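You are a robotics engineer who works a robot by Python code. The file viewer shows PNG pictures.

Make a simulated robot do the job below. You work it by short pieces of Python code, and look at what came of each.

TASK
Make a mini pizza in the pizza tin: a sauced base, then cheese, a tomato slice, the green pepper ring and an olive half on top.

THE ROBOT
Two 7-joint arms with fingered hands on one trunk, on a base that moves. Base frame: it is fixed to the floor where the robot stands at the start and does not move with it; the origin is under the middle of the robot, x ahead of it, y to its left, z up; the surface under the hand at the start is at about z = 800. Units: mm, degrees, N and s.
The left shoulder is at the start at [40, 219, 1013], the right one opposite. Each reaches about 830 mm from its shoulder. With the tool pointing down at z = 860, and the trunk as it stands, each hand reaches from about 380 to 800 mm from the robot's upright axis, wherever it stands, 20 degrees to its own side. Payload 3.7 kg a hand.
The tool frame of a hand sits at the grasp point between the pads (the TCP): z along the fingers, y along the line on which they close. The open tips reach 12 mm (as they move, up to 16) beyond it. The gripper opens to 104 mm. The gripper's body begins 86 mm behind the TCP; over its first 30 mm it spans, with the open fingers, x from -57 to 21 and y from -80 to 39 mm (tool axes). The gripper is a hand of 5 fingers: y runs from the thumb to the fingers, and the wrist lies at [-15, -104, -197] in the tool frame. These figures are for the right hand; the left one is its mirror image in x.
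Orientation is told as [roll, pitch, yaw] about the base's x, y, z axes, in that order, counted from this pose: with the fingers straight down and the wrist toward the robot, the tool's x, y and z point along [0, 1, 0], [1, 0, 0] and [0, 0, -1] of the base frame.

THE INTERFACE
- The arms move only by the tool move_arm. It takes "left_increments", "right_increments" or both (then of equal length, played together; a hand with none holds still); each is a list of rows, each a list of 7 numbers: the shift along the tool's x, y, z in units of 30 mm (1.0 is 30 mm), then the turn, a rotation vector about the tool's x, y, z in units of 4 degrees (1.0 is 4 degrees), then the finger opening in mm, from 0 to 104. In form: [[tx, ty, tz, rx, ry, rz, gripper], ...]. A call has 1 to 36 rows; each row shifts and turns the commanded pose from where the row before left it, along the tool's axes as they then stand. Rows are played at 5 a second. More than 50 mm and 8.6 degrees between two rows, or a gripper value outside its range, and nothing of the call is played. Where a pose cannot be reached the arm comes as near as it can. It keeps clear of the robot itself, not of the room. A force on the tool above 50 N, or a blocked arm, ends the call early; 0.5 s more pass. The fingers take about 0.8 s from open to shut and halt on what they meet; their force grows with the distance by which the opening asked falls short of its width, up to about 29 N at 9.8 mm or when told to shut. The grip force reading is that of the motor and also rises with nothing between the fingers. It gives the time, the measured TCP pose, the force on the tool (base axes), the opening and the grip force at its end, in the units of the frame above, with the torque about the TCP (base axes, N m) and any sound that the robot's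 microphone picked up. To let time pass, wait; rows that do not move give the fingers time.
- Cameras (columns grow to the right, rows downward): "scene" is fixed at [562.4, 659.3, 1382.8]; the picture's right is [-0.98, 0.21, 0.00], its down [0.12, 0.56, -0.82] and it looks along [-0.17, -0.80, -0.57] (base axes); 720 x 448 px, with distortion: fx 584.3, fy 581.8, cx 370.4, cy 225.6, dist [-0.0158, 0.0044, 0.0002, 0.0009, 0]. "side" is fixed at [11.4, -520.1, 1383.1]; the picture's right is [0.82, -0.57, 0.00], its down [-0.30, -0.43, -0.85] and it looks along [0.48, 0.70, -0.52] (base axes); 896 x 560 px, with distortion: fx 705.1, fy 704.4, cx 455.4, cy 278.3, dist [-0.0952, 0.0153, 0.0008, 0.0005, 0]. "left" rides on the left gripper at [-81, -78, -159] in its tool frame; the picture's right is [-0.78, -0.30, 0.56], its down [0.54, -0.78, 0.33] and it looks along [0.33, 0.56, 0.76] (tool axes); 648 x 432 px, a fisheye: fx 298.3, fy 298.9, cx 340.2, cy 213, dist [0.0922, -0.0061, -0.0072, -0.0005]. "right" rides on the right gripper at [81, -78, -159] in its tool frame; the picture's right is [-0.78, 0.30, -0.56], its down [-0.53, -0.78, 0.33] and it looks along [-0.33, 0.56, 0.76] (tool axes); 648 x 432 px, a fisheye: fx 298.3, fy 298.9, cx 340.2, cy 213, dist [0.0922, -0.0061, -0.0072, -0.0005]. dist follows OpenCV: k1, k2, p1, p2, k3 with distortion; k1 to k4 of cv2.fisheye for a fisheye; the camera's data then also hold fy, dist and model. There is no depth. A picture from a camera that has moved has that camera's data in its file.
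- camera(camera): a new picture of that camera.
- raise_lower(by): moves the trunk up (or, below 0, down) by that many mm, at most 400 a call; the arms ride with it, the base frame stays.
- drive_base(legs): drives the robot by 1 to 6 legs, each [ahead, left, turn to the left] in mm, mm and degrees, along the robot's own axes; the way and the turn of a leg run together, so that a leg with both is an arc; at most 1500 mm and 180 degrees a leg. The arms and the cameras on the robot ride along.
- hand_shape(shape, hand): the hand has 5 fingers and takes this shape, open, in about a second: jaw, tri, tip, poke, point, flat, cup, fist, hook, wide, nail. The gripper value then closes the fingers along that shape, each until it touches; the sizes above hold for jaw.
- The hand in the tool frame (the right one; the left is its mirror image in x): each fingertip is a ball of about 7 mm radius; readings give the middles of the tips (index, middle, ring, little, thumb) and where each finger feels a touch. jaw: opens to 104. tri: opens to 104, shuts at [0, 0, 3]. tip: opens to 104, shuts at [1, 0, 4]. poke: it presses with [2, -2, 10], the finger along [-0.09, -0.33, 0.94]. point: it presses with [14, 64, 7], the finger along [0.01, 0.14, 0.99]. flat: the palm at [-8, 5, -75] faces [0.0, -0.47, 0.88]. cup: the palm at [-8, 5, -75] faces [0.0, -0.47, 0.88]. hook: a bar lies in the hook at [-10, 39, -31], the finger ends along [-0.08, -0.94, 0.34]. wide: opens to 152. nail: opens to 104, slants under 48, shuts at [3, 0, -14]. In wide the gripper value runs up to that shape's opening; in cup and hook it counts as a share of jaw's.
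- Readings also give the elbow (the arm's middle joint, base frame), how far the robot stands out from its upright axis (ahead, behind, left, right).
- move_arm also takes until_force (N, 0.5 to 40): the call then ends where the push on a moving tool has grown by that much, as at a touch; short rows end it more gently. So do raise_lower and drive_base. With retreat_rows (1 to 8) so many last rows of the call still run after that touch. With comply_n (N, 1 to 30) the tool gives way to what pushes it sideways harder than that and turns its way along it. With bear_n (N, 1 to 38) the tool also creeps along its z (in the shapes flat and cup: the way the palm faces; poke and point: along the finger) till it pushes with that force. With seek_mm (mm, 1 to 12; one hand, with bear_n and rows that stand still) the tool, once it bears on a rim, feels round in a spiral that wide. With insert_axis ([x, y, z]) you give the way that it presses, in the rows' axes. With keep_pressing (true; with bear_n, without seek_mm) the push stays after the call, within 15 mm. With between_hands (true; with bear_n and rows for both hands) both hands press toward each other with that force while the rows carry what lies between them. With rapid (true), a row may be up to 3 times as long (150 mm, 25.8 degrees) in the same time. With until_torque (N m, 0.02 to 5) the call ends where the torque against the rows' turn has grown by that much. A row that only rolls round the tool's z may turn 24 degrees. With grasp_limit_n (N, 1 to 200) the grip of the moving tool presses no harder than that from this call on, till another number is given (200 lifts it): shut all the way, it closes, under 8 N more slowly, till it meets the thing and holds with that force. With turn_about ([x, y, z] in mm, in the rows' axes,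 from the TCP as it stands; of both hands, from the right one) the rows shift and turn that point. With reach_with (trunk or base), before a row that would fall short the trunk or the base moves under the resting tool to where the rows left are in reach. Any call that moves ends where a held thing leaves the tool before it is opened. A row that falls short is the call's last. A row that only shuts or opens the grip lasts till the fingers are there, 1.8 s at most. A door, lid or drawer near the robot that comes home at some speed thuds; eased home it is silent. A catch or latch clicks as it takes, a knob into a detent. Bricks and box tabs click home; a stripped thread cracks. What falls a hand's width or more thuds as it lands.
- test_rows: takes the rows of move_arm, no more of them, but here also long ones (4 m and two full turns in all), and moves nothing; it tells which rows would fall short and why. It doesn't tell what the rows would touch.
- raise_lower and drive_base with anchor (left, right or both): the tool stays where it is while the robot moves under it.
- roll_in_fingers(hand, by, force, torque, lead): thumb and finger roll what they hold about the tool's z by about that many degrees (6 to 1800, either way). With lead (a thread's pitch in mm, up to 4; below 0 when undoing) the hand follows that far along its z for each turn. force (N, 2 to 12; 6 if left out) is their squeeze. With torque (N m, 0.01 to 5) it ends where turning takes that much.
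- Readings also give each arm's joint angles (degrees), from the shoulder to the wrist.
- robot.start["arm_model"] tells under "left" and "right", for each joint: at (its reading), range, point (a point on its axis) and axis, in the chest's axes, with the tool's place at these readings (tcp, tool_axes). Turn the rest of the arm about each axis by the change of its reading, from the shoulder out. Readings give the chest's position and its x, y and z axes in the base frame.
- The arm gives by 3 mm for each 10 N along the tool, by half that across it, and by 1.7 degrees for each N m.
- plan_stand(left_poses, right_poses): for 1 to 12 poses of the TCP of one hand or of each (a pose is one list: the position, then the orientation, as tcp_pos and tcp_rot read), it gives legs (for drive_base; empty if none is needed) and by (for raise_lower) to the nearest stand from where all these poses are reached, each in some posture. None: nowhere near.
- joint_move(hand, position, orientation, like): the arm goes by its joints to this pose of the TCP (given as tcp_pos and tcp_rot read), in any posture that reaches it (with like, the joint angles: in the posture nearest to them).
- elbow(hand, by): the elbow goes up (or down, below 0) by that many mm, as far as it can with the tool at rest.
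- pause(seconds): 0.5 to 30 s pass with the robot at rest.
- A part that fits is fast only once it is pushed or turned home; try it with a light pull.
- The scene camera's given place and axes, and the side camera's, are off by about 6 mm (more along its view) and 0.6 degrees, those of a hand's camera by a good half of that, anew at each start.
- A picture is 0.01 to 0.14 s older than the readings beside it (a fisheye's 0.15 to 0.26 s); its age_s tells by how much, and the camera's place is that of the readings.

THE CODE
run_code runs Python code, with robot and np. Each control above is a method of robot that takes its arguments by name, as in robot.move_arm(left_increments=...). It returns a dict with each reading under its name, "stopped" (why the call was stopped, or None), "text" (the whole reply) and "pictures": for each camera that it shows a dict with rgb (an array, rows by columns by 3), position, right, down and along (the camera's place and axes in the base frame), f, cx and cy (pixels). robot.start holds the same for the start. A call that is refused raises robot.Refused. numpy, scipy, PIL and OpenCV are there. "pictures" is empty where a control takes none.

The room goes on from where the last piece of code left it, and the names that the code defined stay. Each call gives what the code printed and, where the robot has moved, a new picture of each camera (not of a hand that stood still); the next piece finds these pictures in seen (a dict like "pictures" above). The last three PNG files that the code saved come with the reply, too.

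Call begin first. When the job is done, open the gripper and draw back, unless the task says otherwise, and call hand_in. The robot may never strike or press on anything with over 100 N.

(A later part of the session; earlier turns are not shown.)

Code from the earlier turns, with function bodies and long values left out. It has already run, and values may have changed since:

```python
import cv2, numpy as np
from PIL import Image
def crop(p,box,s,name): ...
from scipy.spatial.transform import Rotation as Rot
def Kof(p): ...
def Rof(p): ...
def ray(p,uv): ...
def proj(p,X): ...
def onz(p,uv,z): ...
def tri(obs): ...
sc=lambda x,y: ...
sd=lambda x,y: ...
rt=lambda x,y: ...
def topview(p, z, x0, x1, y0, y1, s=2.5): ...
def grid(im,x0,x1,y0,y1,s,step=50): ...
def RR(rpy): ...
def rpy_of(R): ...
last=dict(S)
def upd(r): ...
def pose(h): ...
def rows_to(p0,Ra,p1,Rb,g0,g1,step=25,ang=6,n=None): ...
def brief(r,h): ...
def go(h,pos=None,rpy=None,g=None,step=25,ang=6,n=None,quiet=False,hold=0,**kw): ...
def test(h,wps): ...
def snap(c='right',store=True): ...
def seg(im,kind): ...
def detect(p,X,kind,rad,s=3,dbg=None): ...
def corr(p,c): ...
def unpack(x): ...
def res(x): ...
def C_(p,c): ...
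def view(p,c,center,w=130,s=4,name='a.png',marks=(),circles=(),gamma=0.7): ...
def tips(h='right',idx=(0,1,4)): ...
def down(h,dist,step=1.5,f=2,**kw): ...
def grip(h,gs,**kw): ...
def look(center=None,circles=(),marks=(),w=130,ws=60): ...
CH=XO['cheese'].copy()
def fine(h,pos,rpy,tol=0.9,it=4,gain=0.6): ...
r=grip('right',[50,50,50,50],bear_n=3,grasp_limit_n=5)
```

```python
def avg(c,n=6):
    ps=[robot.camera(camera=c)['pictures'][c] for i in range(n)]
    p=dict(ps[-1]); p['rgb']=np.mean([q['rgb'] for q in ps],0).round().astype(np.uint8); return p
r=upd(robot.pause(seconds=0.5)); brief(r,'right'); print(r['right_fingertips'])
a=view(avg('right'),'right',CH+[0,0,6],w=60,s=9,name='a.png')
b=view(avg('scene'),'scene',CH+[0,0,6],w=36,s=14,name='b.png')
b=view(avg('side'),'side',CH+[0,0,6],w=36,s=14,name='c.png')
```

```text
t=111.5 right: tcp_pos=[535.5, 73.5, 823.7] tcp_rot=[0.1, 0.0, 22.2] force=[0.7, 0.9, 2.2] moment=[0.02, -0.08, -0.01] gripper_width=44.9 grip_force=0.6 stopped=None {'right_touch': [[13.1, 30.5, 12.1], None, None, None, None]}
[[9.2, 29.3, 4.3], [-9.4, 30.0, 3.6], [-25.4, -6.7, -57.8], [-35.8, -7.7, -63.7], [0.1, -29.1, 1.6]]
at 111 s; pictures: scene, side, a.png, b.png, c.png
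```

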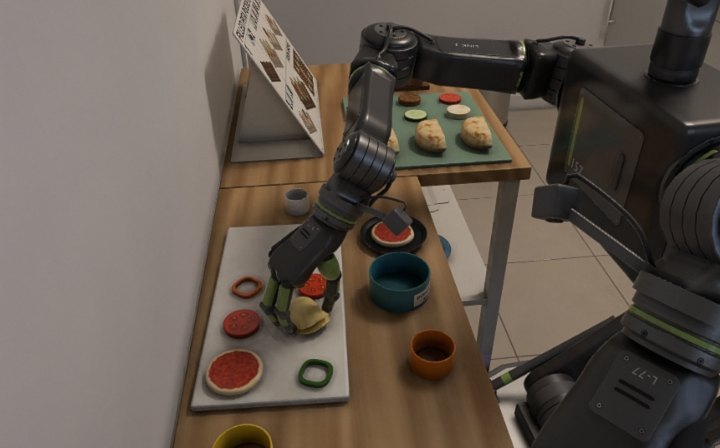

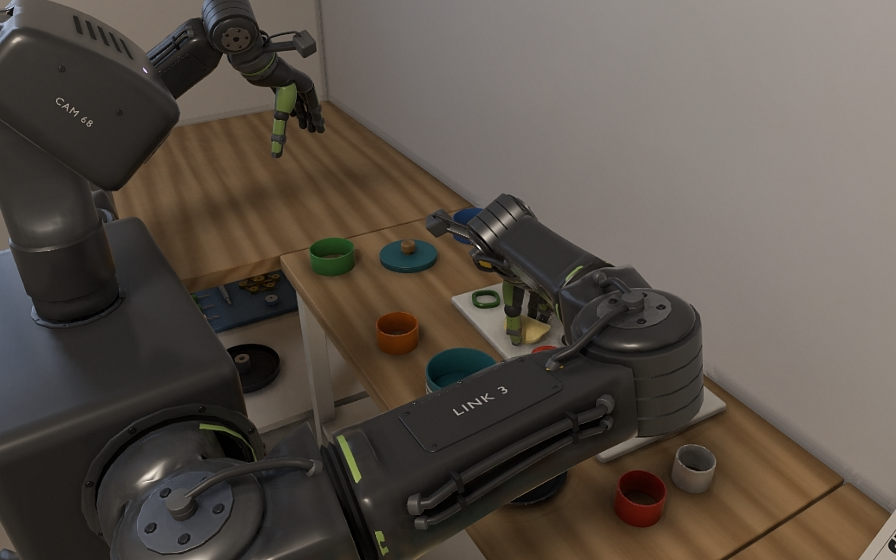

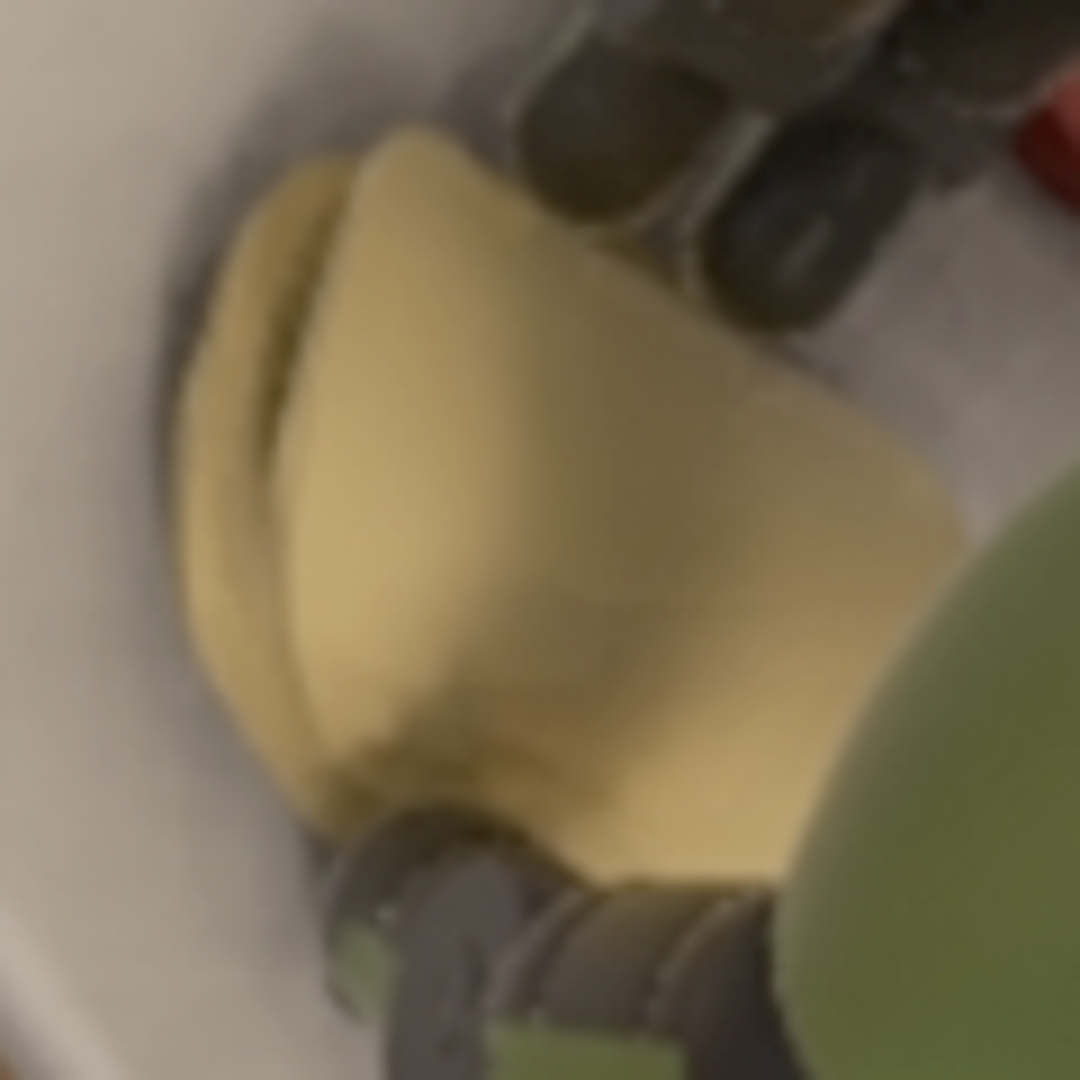

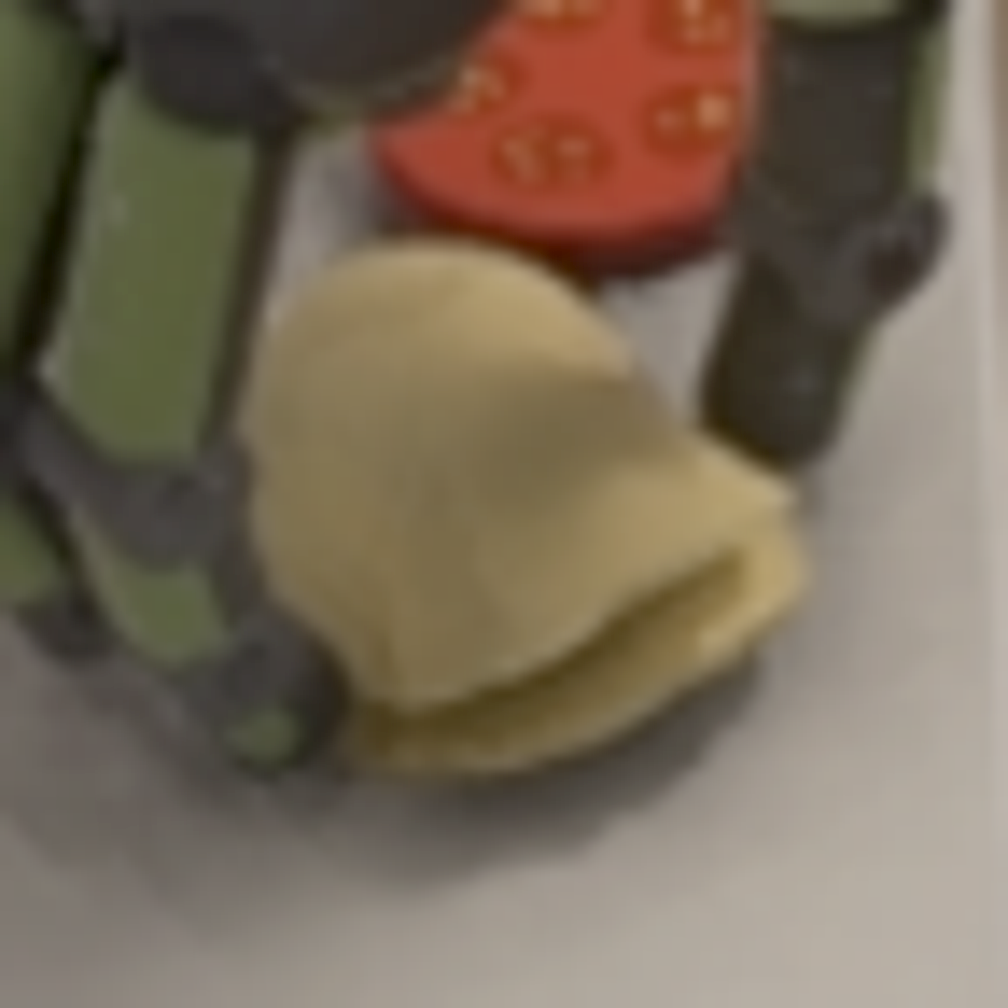

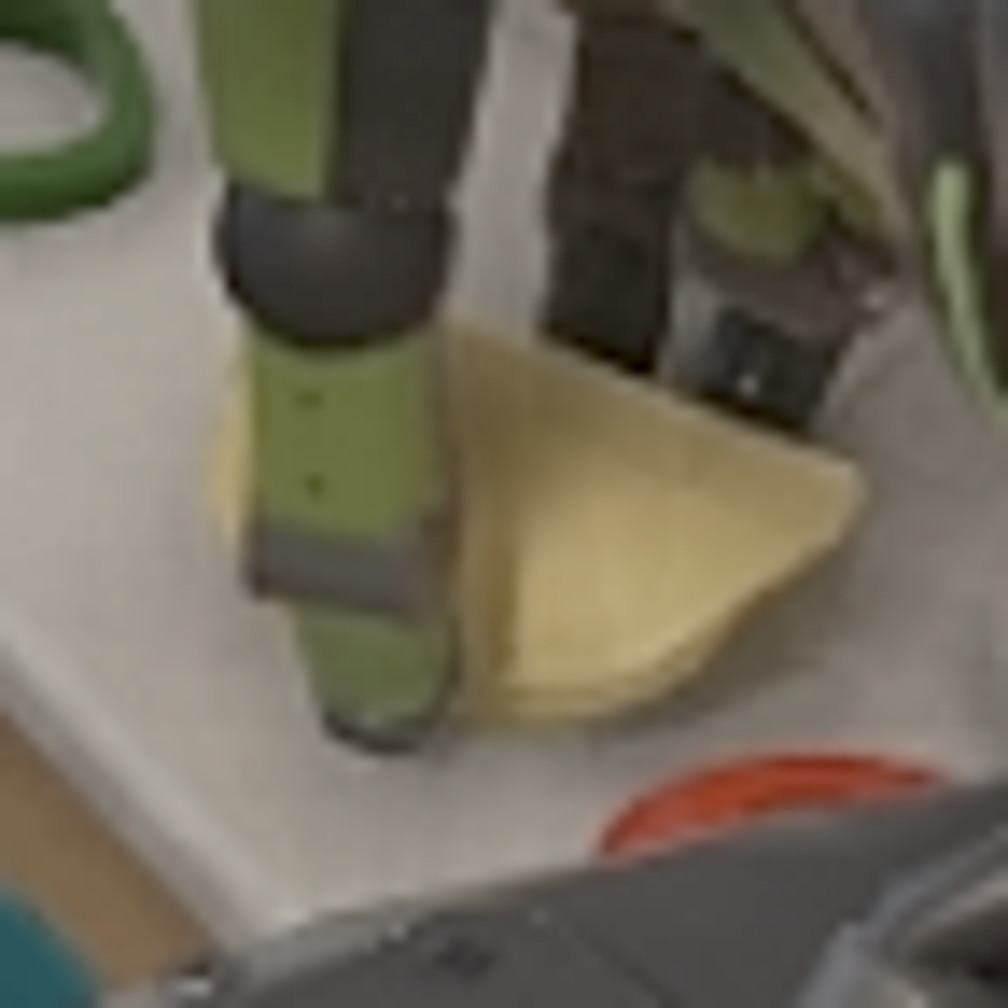

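```python
def look2(center,n=3,w=70):
    robot.pause(seconds=0.5)
    p=avg('right',n); ps=avg('scene',n); pd=avg('side',n)
    view(p,'right',center,w=w,s=int(1000/(2*w)),name='a.png')
    a=view(ps,'scene',center,w=45,s=8,name=None); b=view(pd,'side',center,w=45,s=8,name=None)
    Image.fromarray(np.hstack([a,b])).save('b.png'); return p,ps,pd
r=down('right',-7,step=0.7,f=0); print(r['right_fingertips'])
p,ps,pd=look2(CH+[0,0,10])
```

```text
t=113.8 right: tcp_pos=[535.0, 72.7, 828.4] tcp_rot=[0.1, 0.1, 22.2] force=[-0.6, 0.6, -0.5] moment=[0.03, 0.0, 0.0] gripper_width=49.4 grip_force=0.1 stopped=stopped in row 10 (right hand): the held thing left the tool; the commanded pose is now the measured one 
[[9.4, 31.9, 4.1], [-9.5, 32.3, 4.0], [-25.5, -7.1, -55.1], [-35.3, -8.8, -61.8], [-0.4, -32.4, 2.7]]
at 114 s; pictures: scene, right, side, a.png, b.png
```

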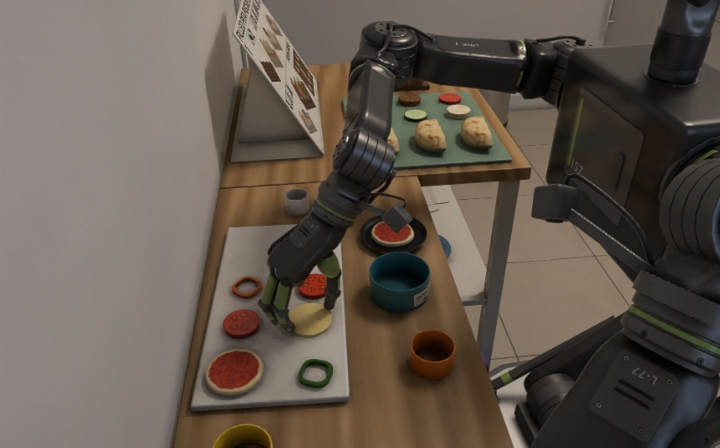

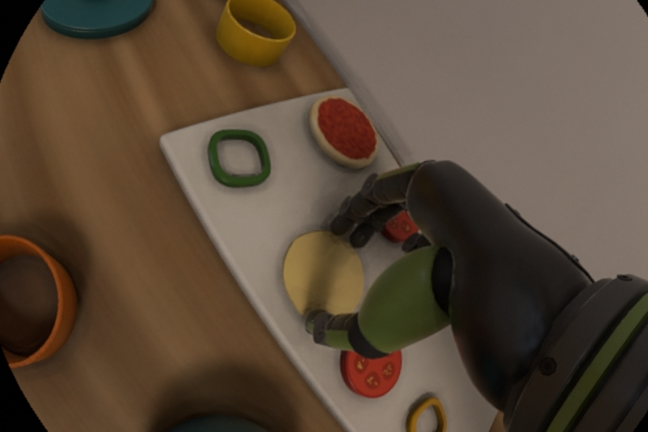

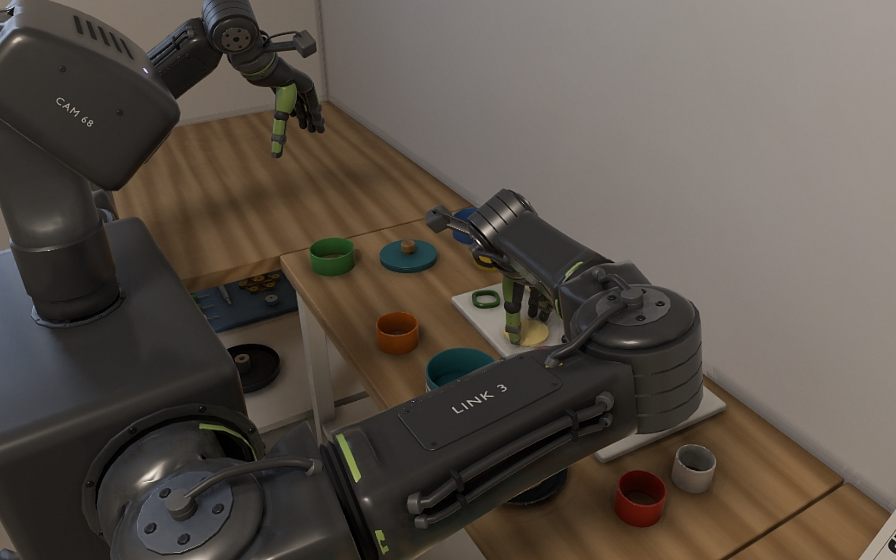

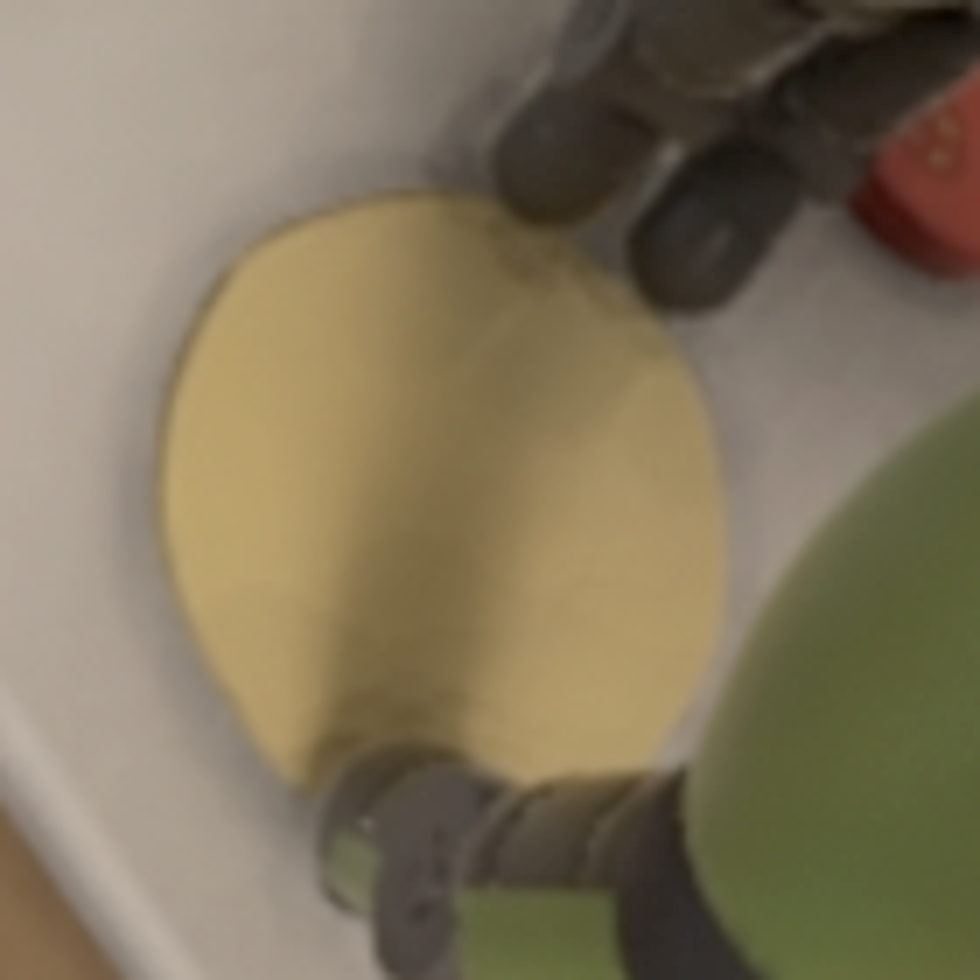

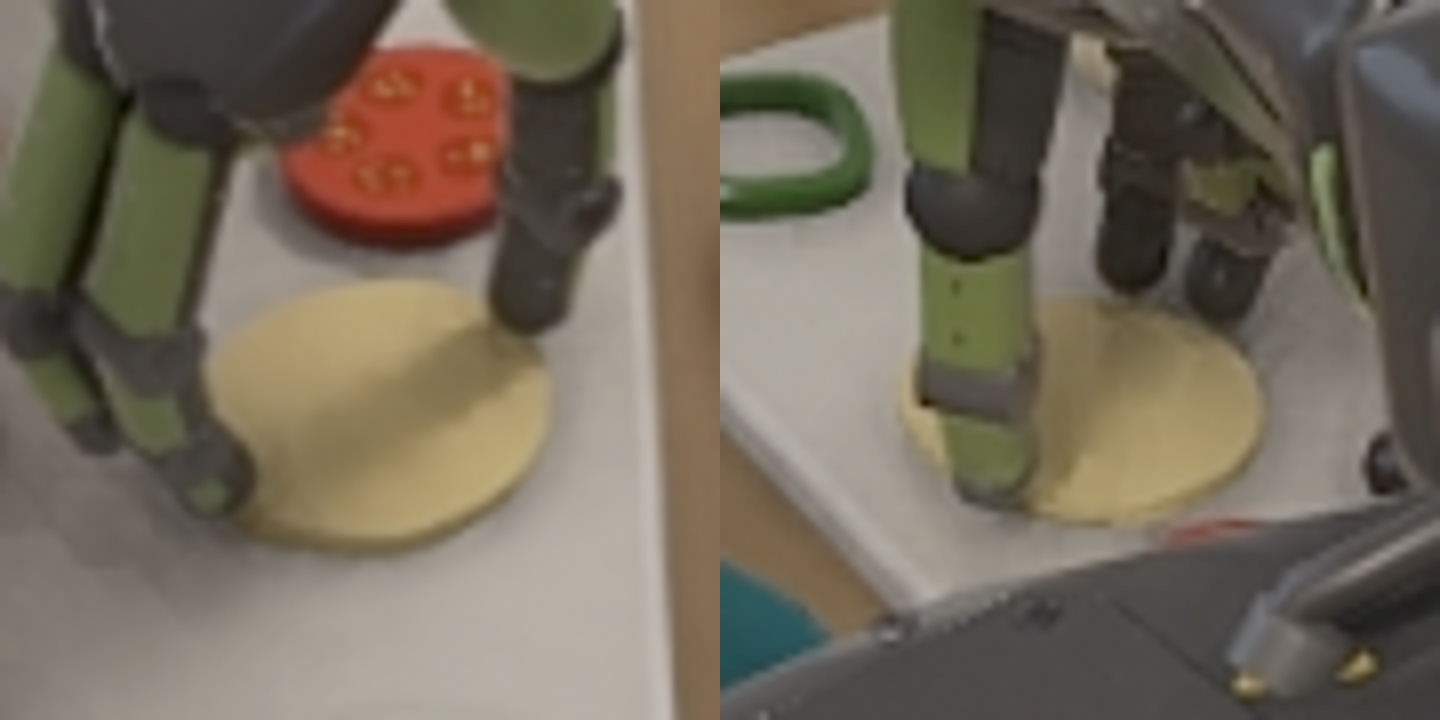

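```python
r=down('right',-20,step=4,f=0)
go('right',(600,-15,845),(0,0,-5),step=12,hold=1)
robot.pause(seconds=0.5)
p=avg('right',8); ps=avg('scene',8); pd=avg('side',8)
view(p,'right',CH,w=75,s=7,name='a.png'); view(ps,'scene',CH,w=33,s=16,name='b.png')
Image.fromarray(topview(C_(p,'right'),817,490,580,27,117,10)).save('c.png')
print(detect(C_(p,'right'),CH,'yel',38))
```

```text
t=115.6 right: tcp_pos=[535.4, 72.9, 849.4] tcp_rot=[0.1, 0.1, 22.2] force=[0.8, -0.4, -0.9] moment=[0.02, 0.03, 0.01] gripper_width=49.4 grip_force=0.0 stopped=None 
t=118.0 right: tcp_pos=[602.5, -13.5, 843.4] tcp_rot=[-0.1, 0.1, -4.9] force=[-0.7, 0.1, -0.2] moment=[0.01, -0.02, 0.02] gripper_width=49.4 grip_force=0.1 stopped=None 
(array([151.32960354, 325.29183078]), np.float64(63.44785073429414), array([536.26185343,  73.9988594 , 816.48794753]))
at 119 s; pictures: scene, right, side, a.png, b.png, c.png
```

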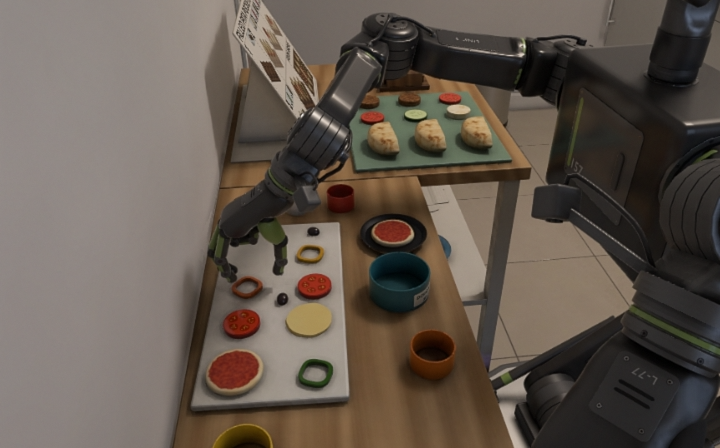

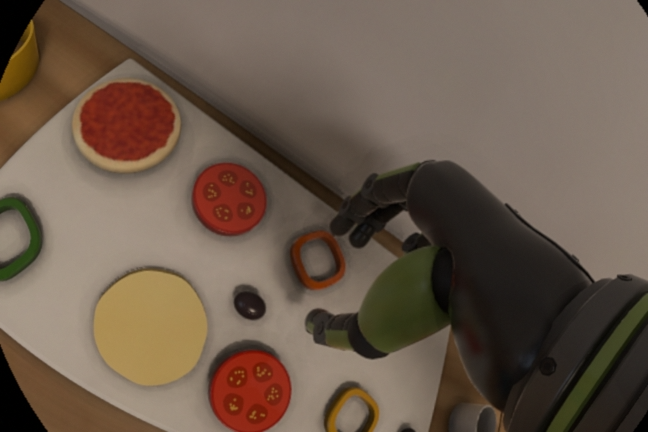

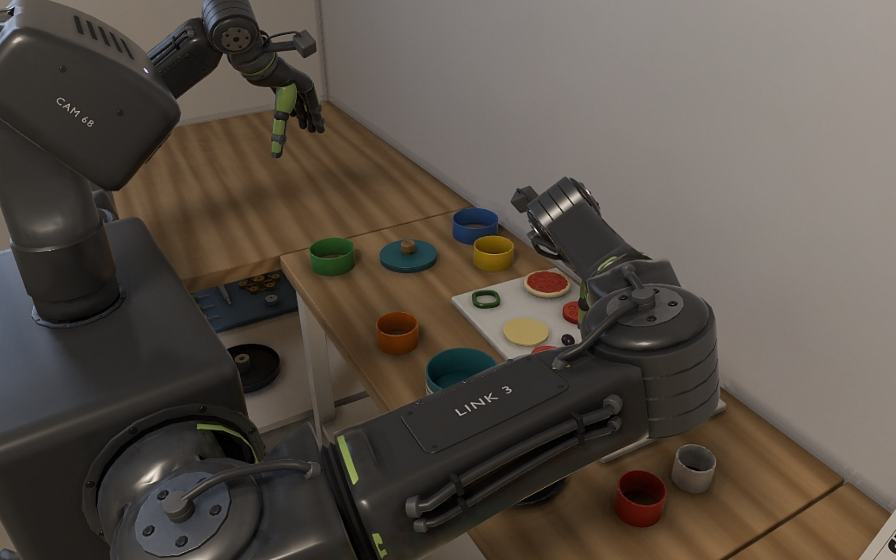

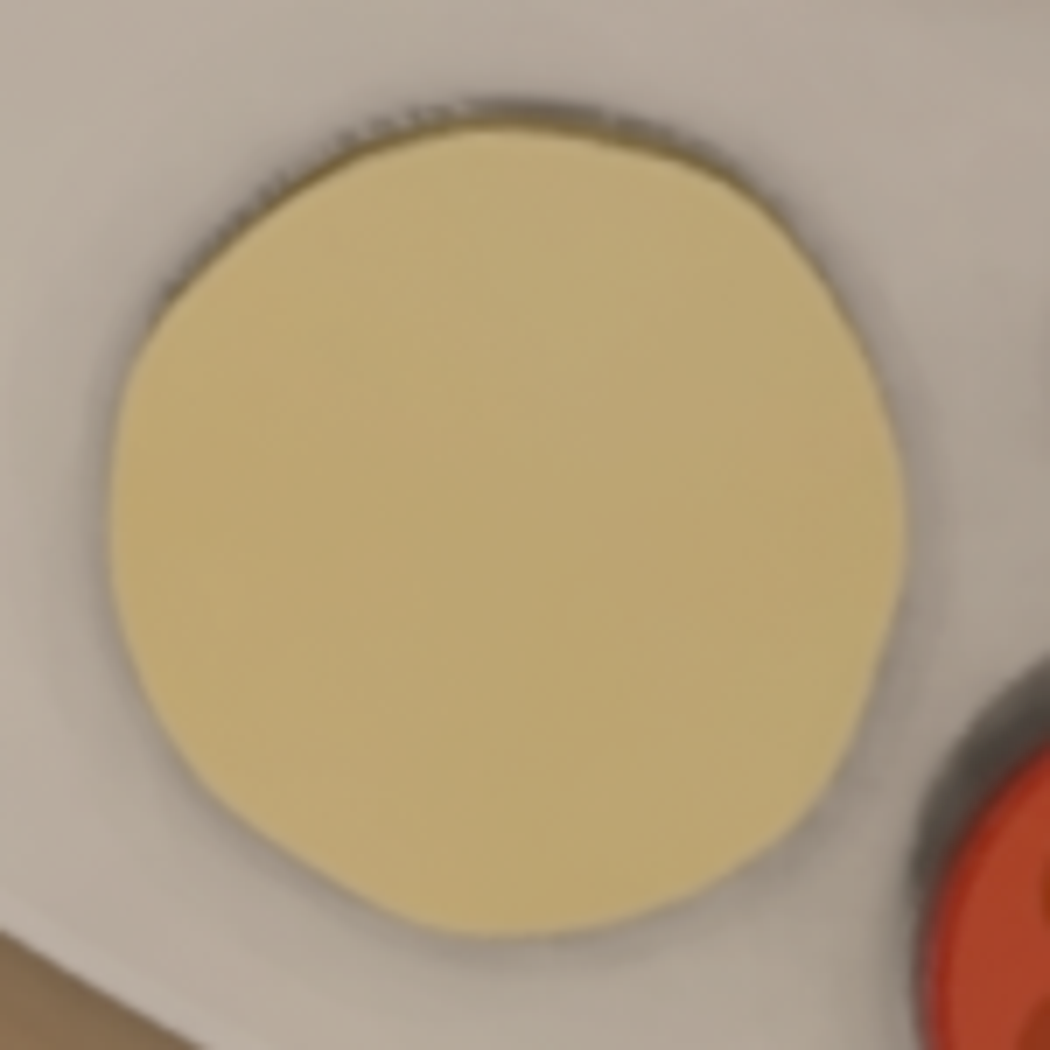

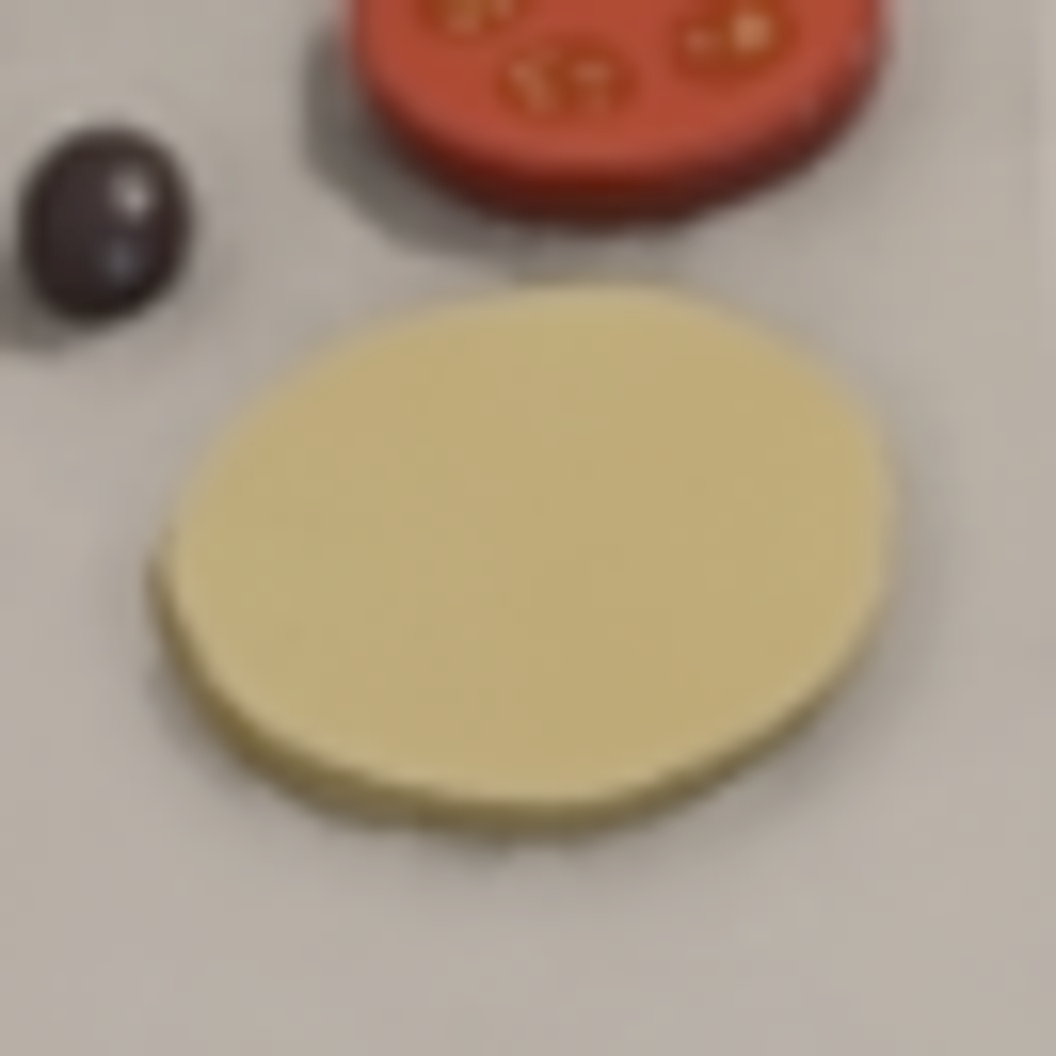

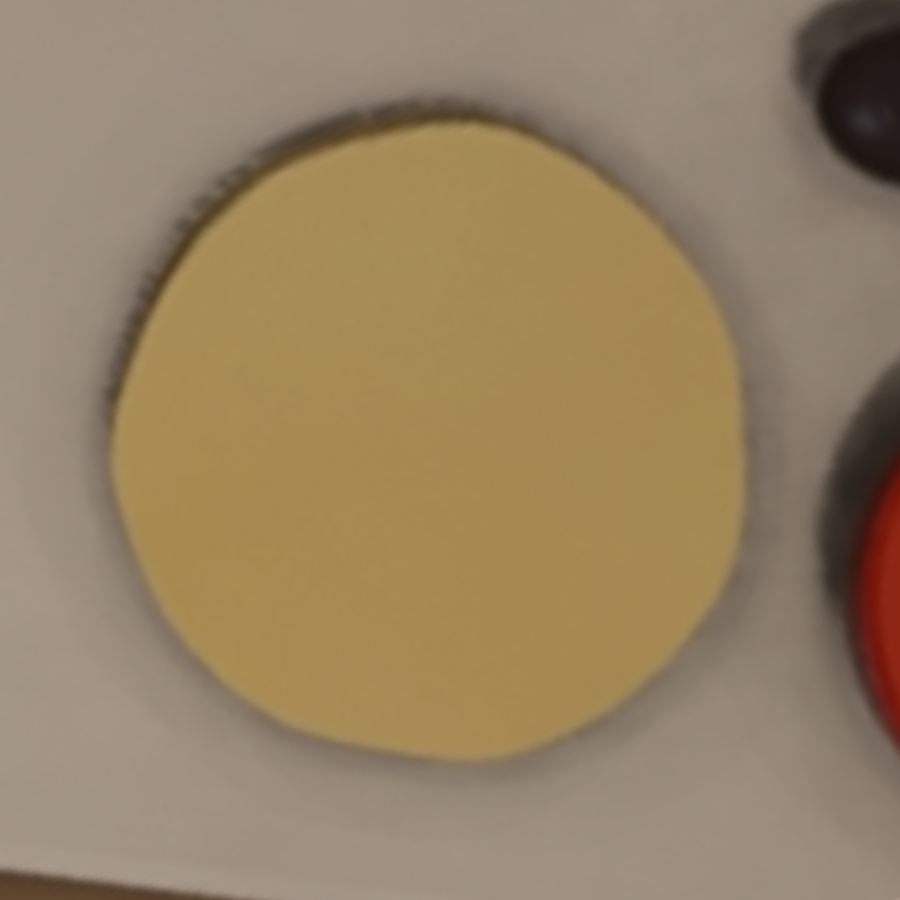

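```python
CH=np.array([535.7,73.7,817.])
go('right',(560,40,865),(0,0,-3),step=12)
r=upd(robot.hand_shape(shape='tip',hand='right'))
r=grip('right',[60,34,34,34])
go('right',(CH[0],CH[1],842),(0,0,-3),step=8,hold=2)
go('right',(CH[0],CH[1],832),(0,0,-3),step=3,hold=2)
fine('right',(CH[0],CH[1],831.5),(0,0,-3))
r=grip('right',[34]*6,bear_n=1.5)
p,ps,pd=look2(CH+[0,0,8])
```

```text
t=120.1 right: tcp_pos=[558.2, 40.3, 866.5] tcp_rot=[-0.1, -0.1, -3.1] force=[-0.7, -0.3, 0.0] moment=[-0.02, -0.01, 0.0] gripper_width=49.4 grip_force=0.1 stopped=None 
t=123.7 right: tcp_pos=[557.7, 38.1, 866.2] tcp_rot=[-0.1, -0.1, -3.2] force=[0.1, 0.2, -0.3] moment=[0.01, 0.02, 0.0] gripper_width=35.6 grip_force=0.0 stopped=None 
[[-0.6, 24.3, 4.4], [-9.1, -3.4, -45.9], [-25.5, -6.9, -55.0], [-35.3, -8.8, -61.8], [0.2, -25.1, 2.9]]
t=125.6 right: tcp_pos=[536.9, 74.2, 841.5] tcp_rot=[-0.1, -0.1, -3.2] force=[0.5, 0.3, 0.2] moment=[0.0, 0.03, 0.02] gripper_width=35.7 grip_force=0.1 stopped=None 
t=126.9 right: tcp_pos=[535.5, 75.6, 832.7] tcp_rot=[0.5, 0.0, -2.7] force=[0.6, -1.5, 0.1] moment=[0.02, -0.02, 0.0] gripper_width=35.7 grip_force=0.0 stopped=None 
fine [536.6, 71.6, 831.6] [0.0, 0.2, -2.8]
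t=131.6 right: tcp_pos=[535.5, 72.9, 828.3] tcp_rot=[-0.1, 0.1, -2.9] force=[-0.2, 0.6, -0.5] moment=[0.0, 0.01, -0.01] gripper_width=35.7 grip_force=0.1 stopped=None 
[[-0.6, 24.3, 4.4], [-9.1, -3.4, -45.9], [-25.5, -6.9, -55.0], [-35.3, -8.8, -61.8], [0.2, -25.1, 2.9]]
at 132 s; pictures: scene, right, side, a.png, b.png
```

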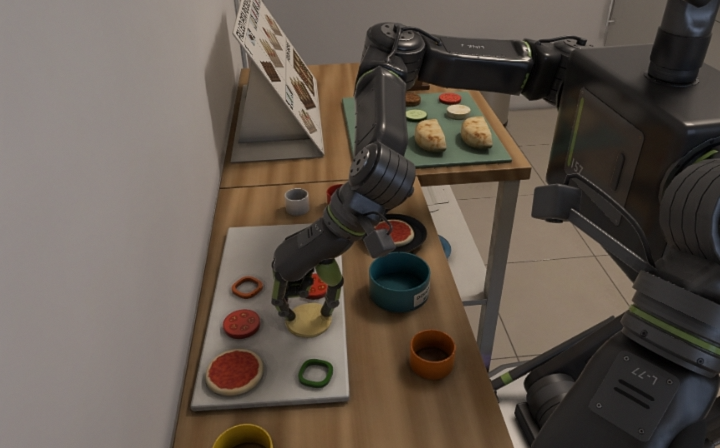

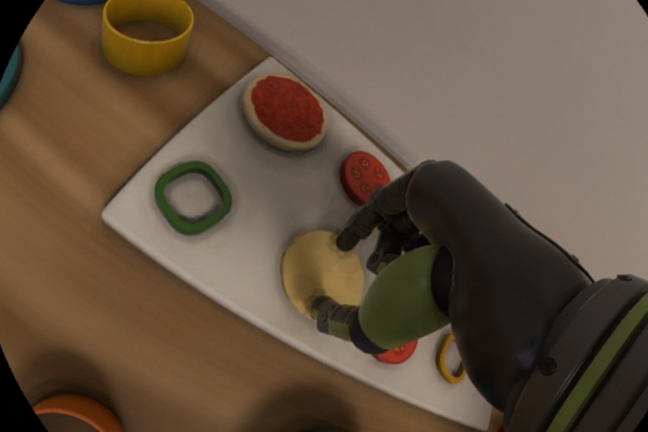

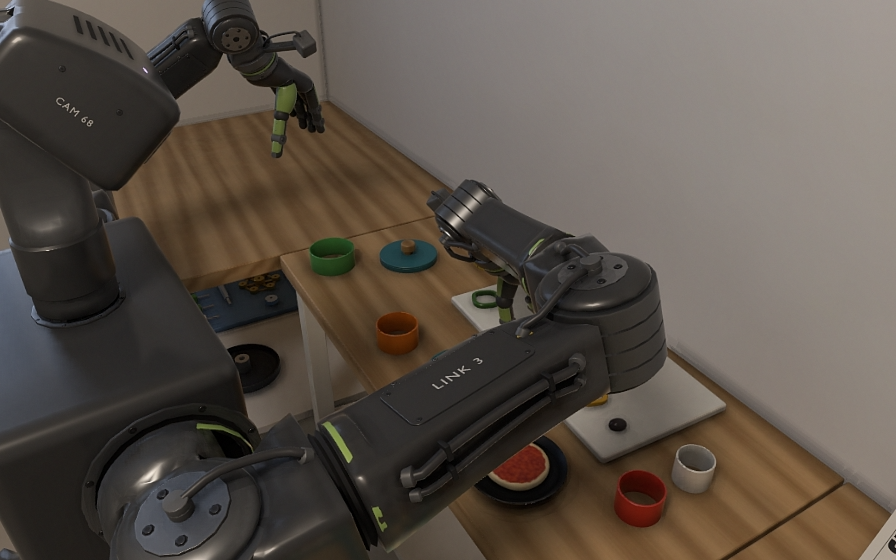

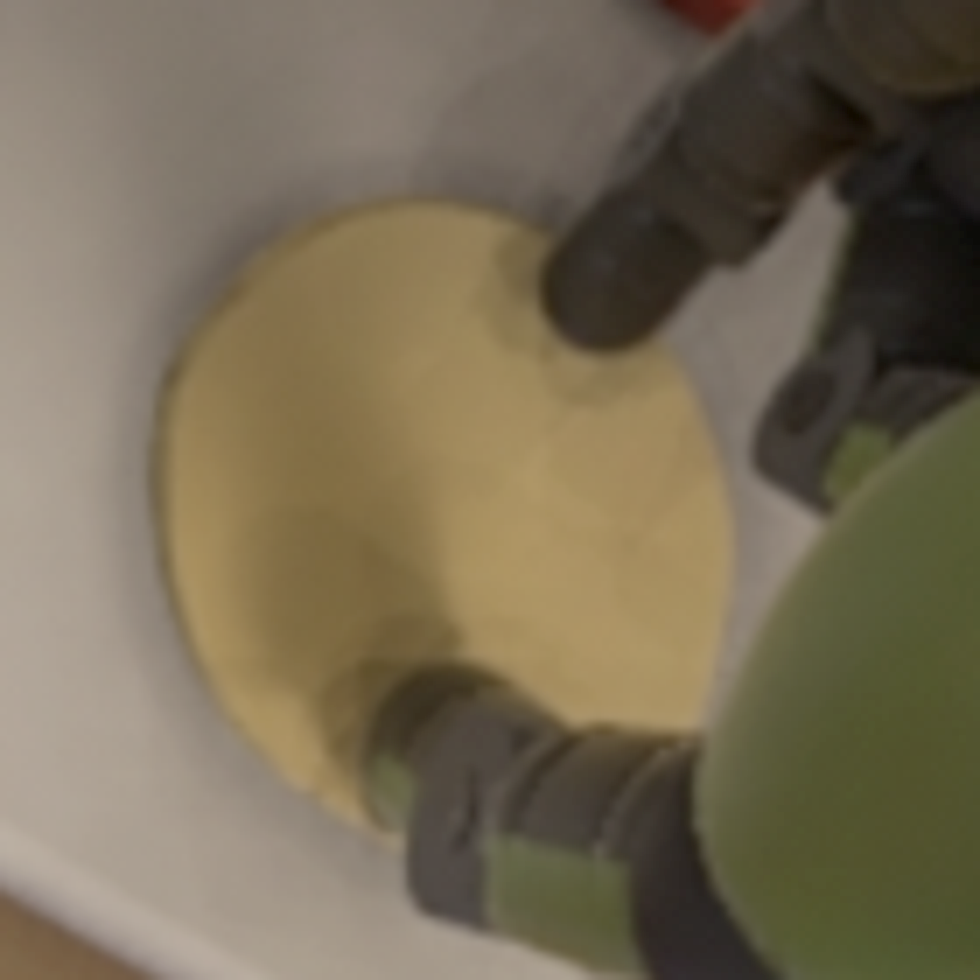

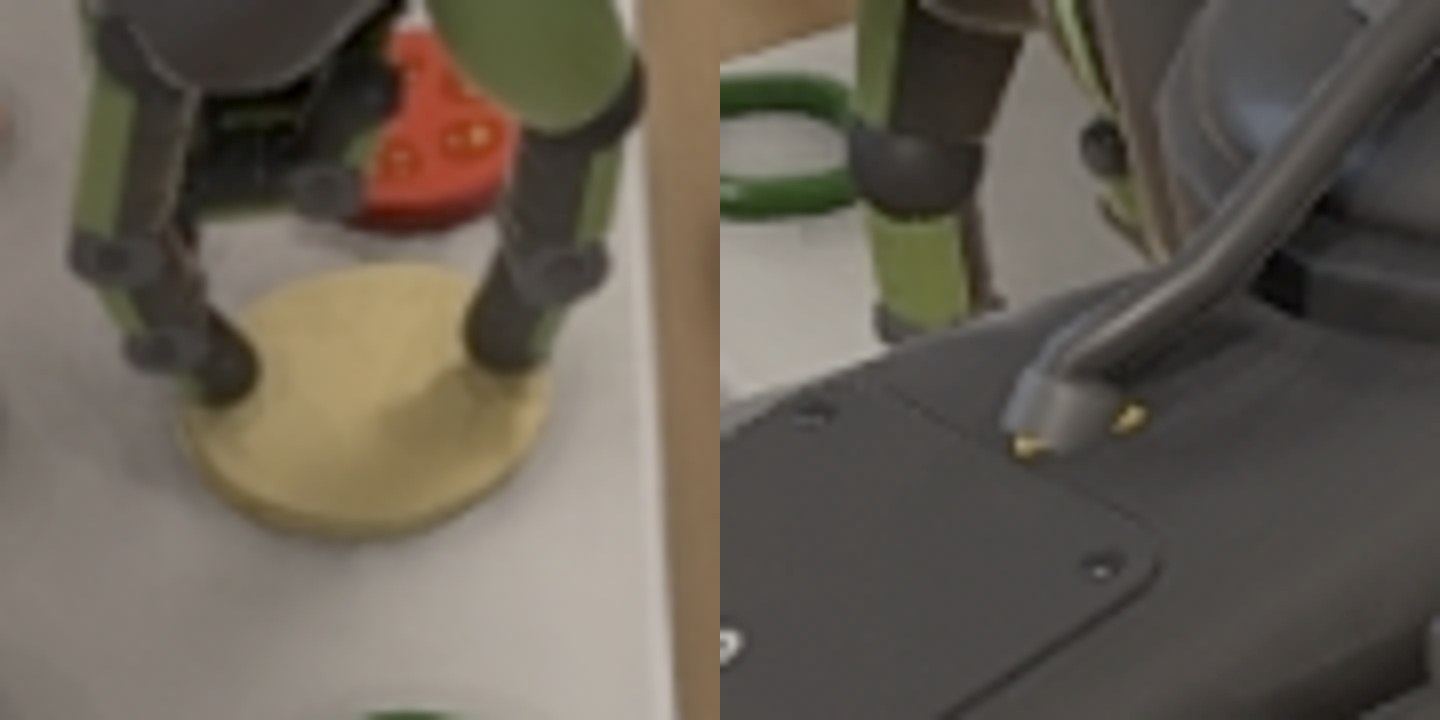

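```python
r=grip('right',[34]*6,bear_n=1.5)
r=grip('right',[34]*3,bear_n=1.5)
p,ps,pd=look2(CH+[0,0,8])
```

```text
t=133.8 right: tcp_pos=[534.0, 71.7, 826.4] tcp_rot=[0.0, 0.2, -2.7] force=[-1.1, 0.8, 2.5] moment=[0.01, 0.05, -0.02] gripper_width=27.5 grip_force=1.8 stopped=None 
[[0.4, 20.5, 4.3], [-9.7, -3.2, -53.0], [-25.2, -5.8, -59.6], [-37.0, -7.8, -66.1], [-0.6, -21.1, 2.7]]
t=134.7 right: tcp_pos=[534.3, 72.8, 826.9] tcp_rot=[0.0, 0.2, -2.7] force=[-0.8, 0.8, 1.6] moment=[0.04, -0.01, 0.0] gripper_width=26.5 grip_force=1.1 stopped=None 
[[0.0, 19.3, 3.8], [-8.7, -3.7, -49.5], [-25.2, -7.5, -57.0], [-37.6, -7.5, -63.9], [-0.6, -21.1, 2.7]]
at 135 s; pictures: scene, right, side, a.png, b.png
```

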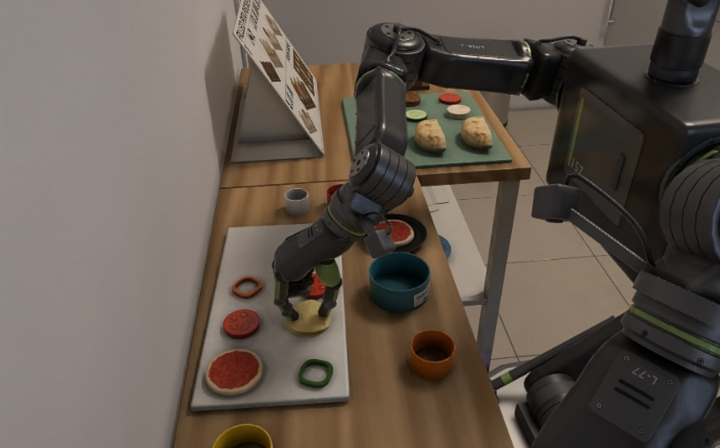

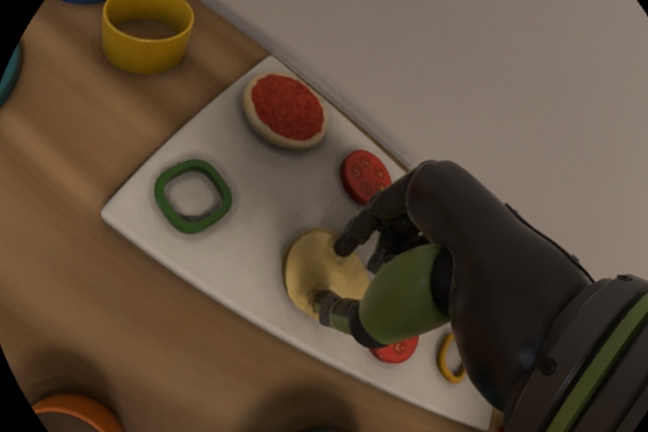

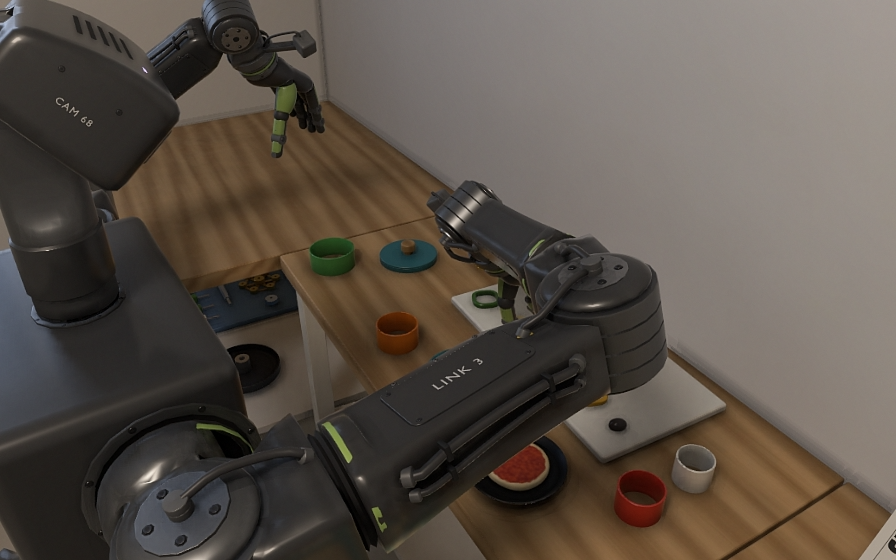

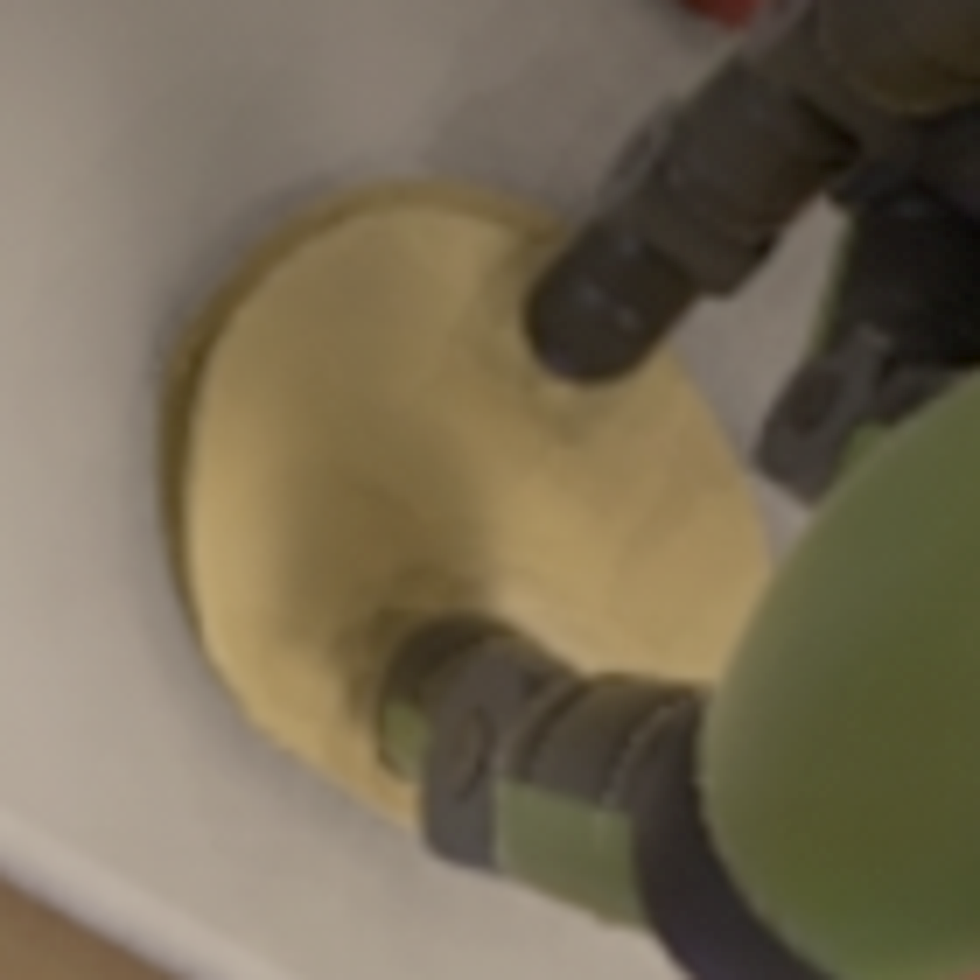

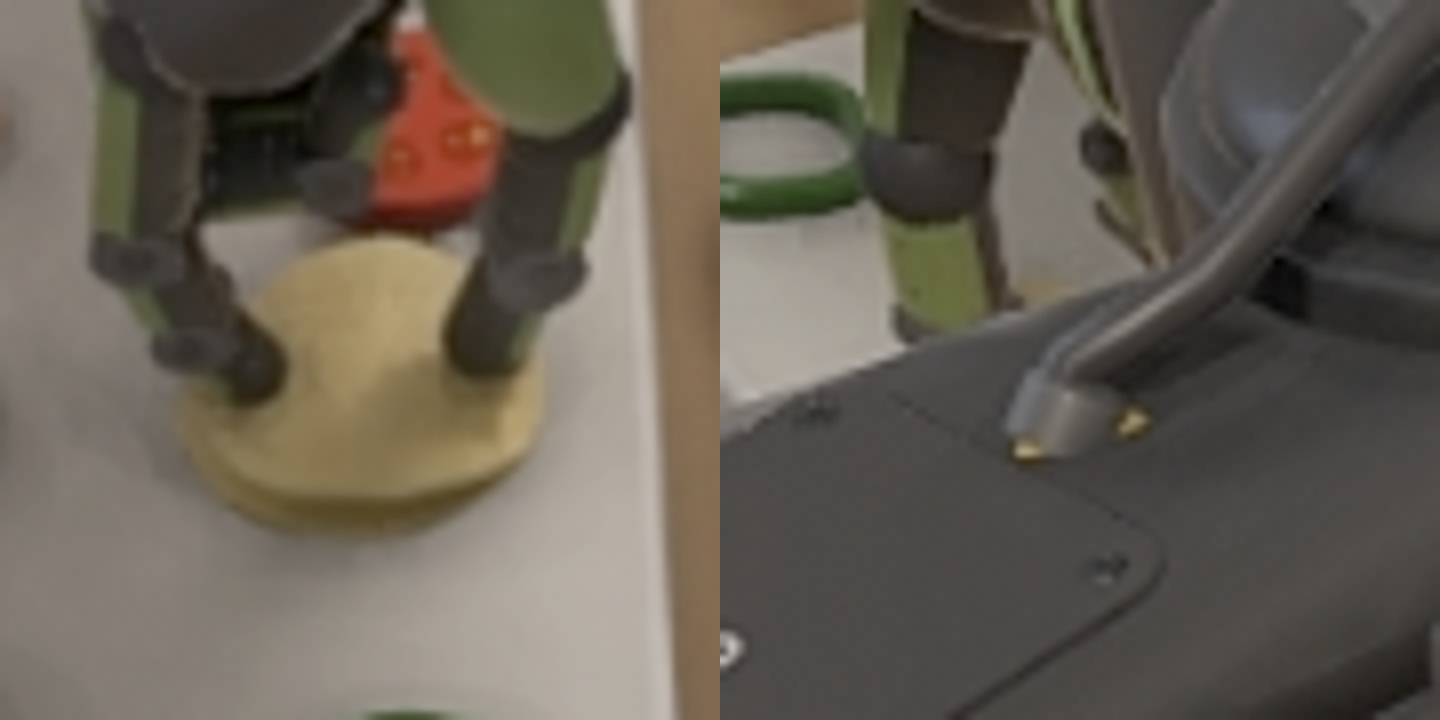

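```python
r=grip('right',[28,24,20,16,16,16],bear_n=1.5,grasp_limit_n=3)
p,ps,pd=look2(CH+[0,0,8])
```

```text
t=137.1 right: tcp_pos=[534.3, 73.3, 826.4] tcp_rot=[0.0, 0.1, -2.9] force=[0.4, -0.7, 2.5] moment=[-0.04, 0.02, 0.0] gripper_width=20.6 grip_force=2.7 stopped=None 
[[0.1, 14.8, 4.2], [-7.8, -3.3, -52.7], [-24.8, -6.3, -61.3], [-37.1, -6.5, -66.2], [-0.1, -16.7, 2.3]]
at 138 s; pictures: scene, right, side, a.png, b.png
```

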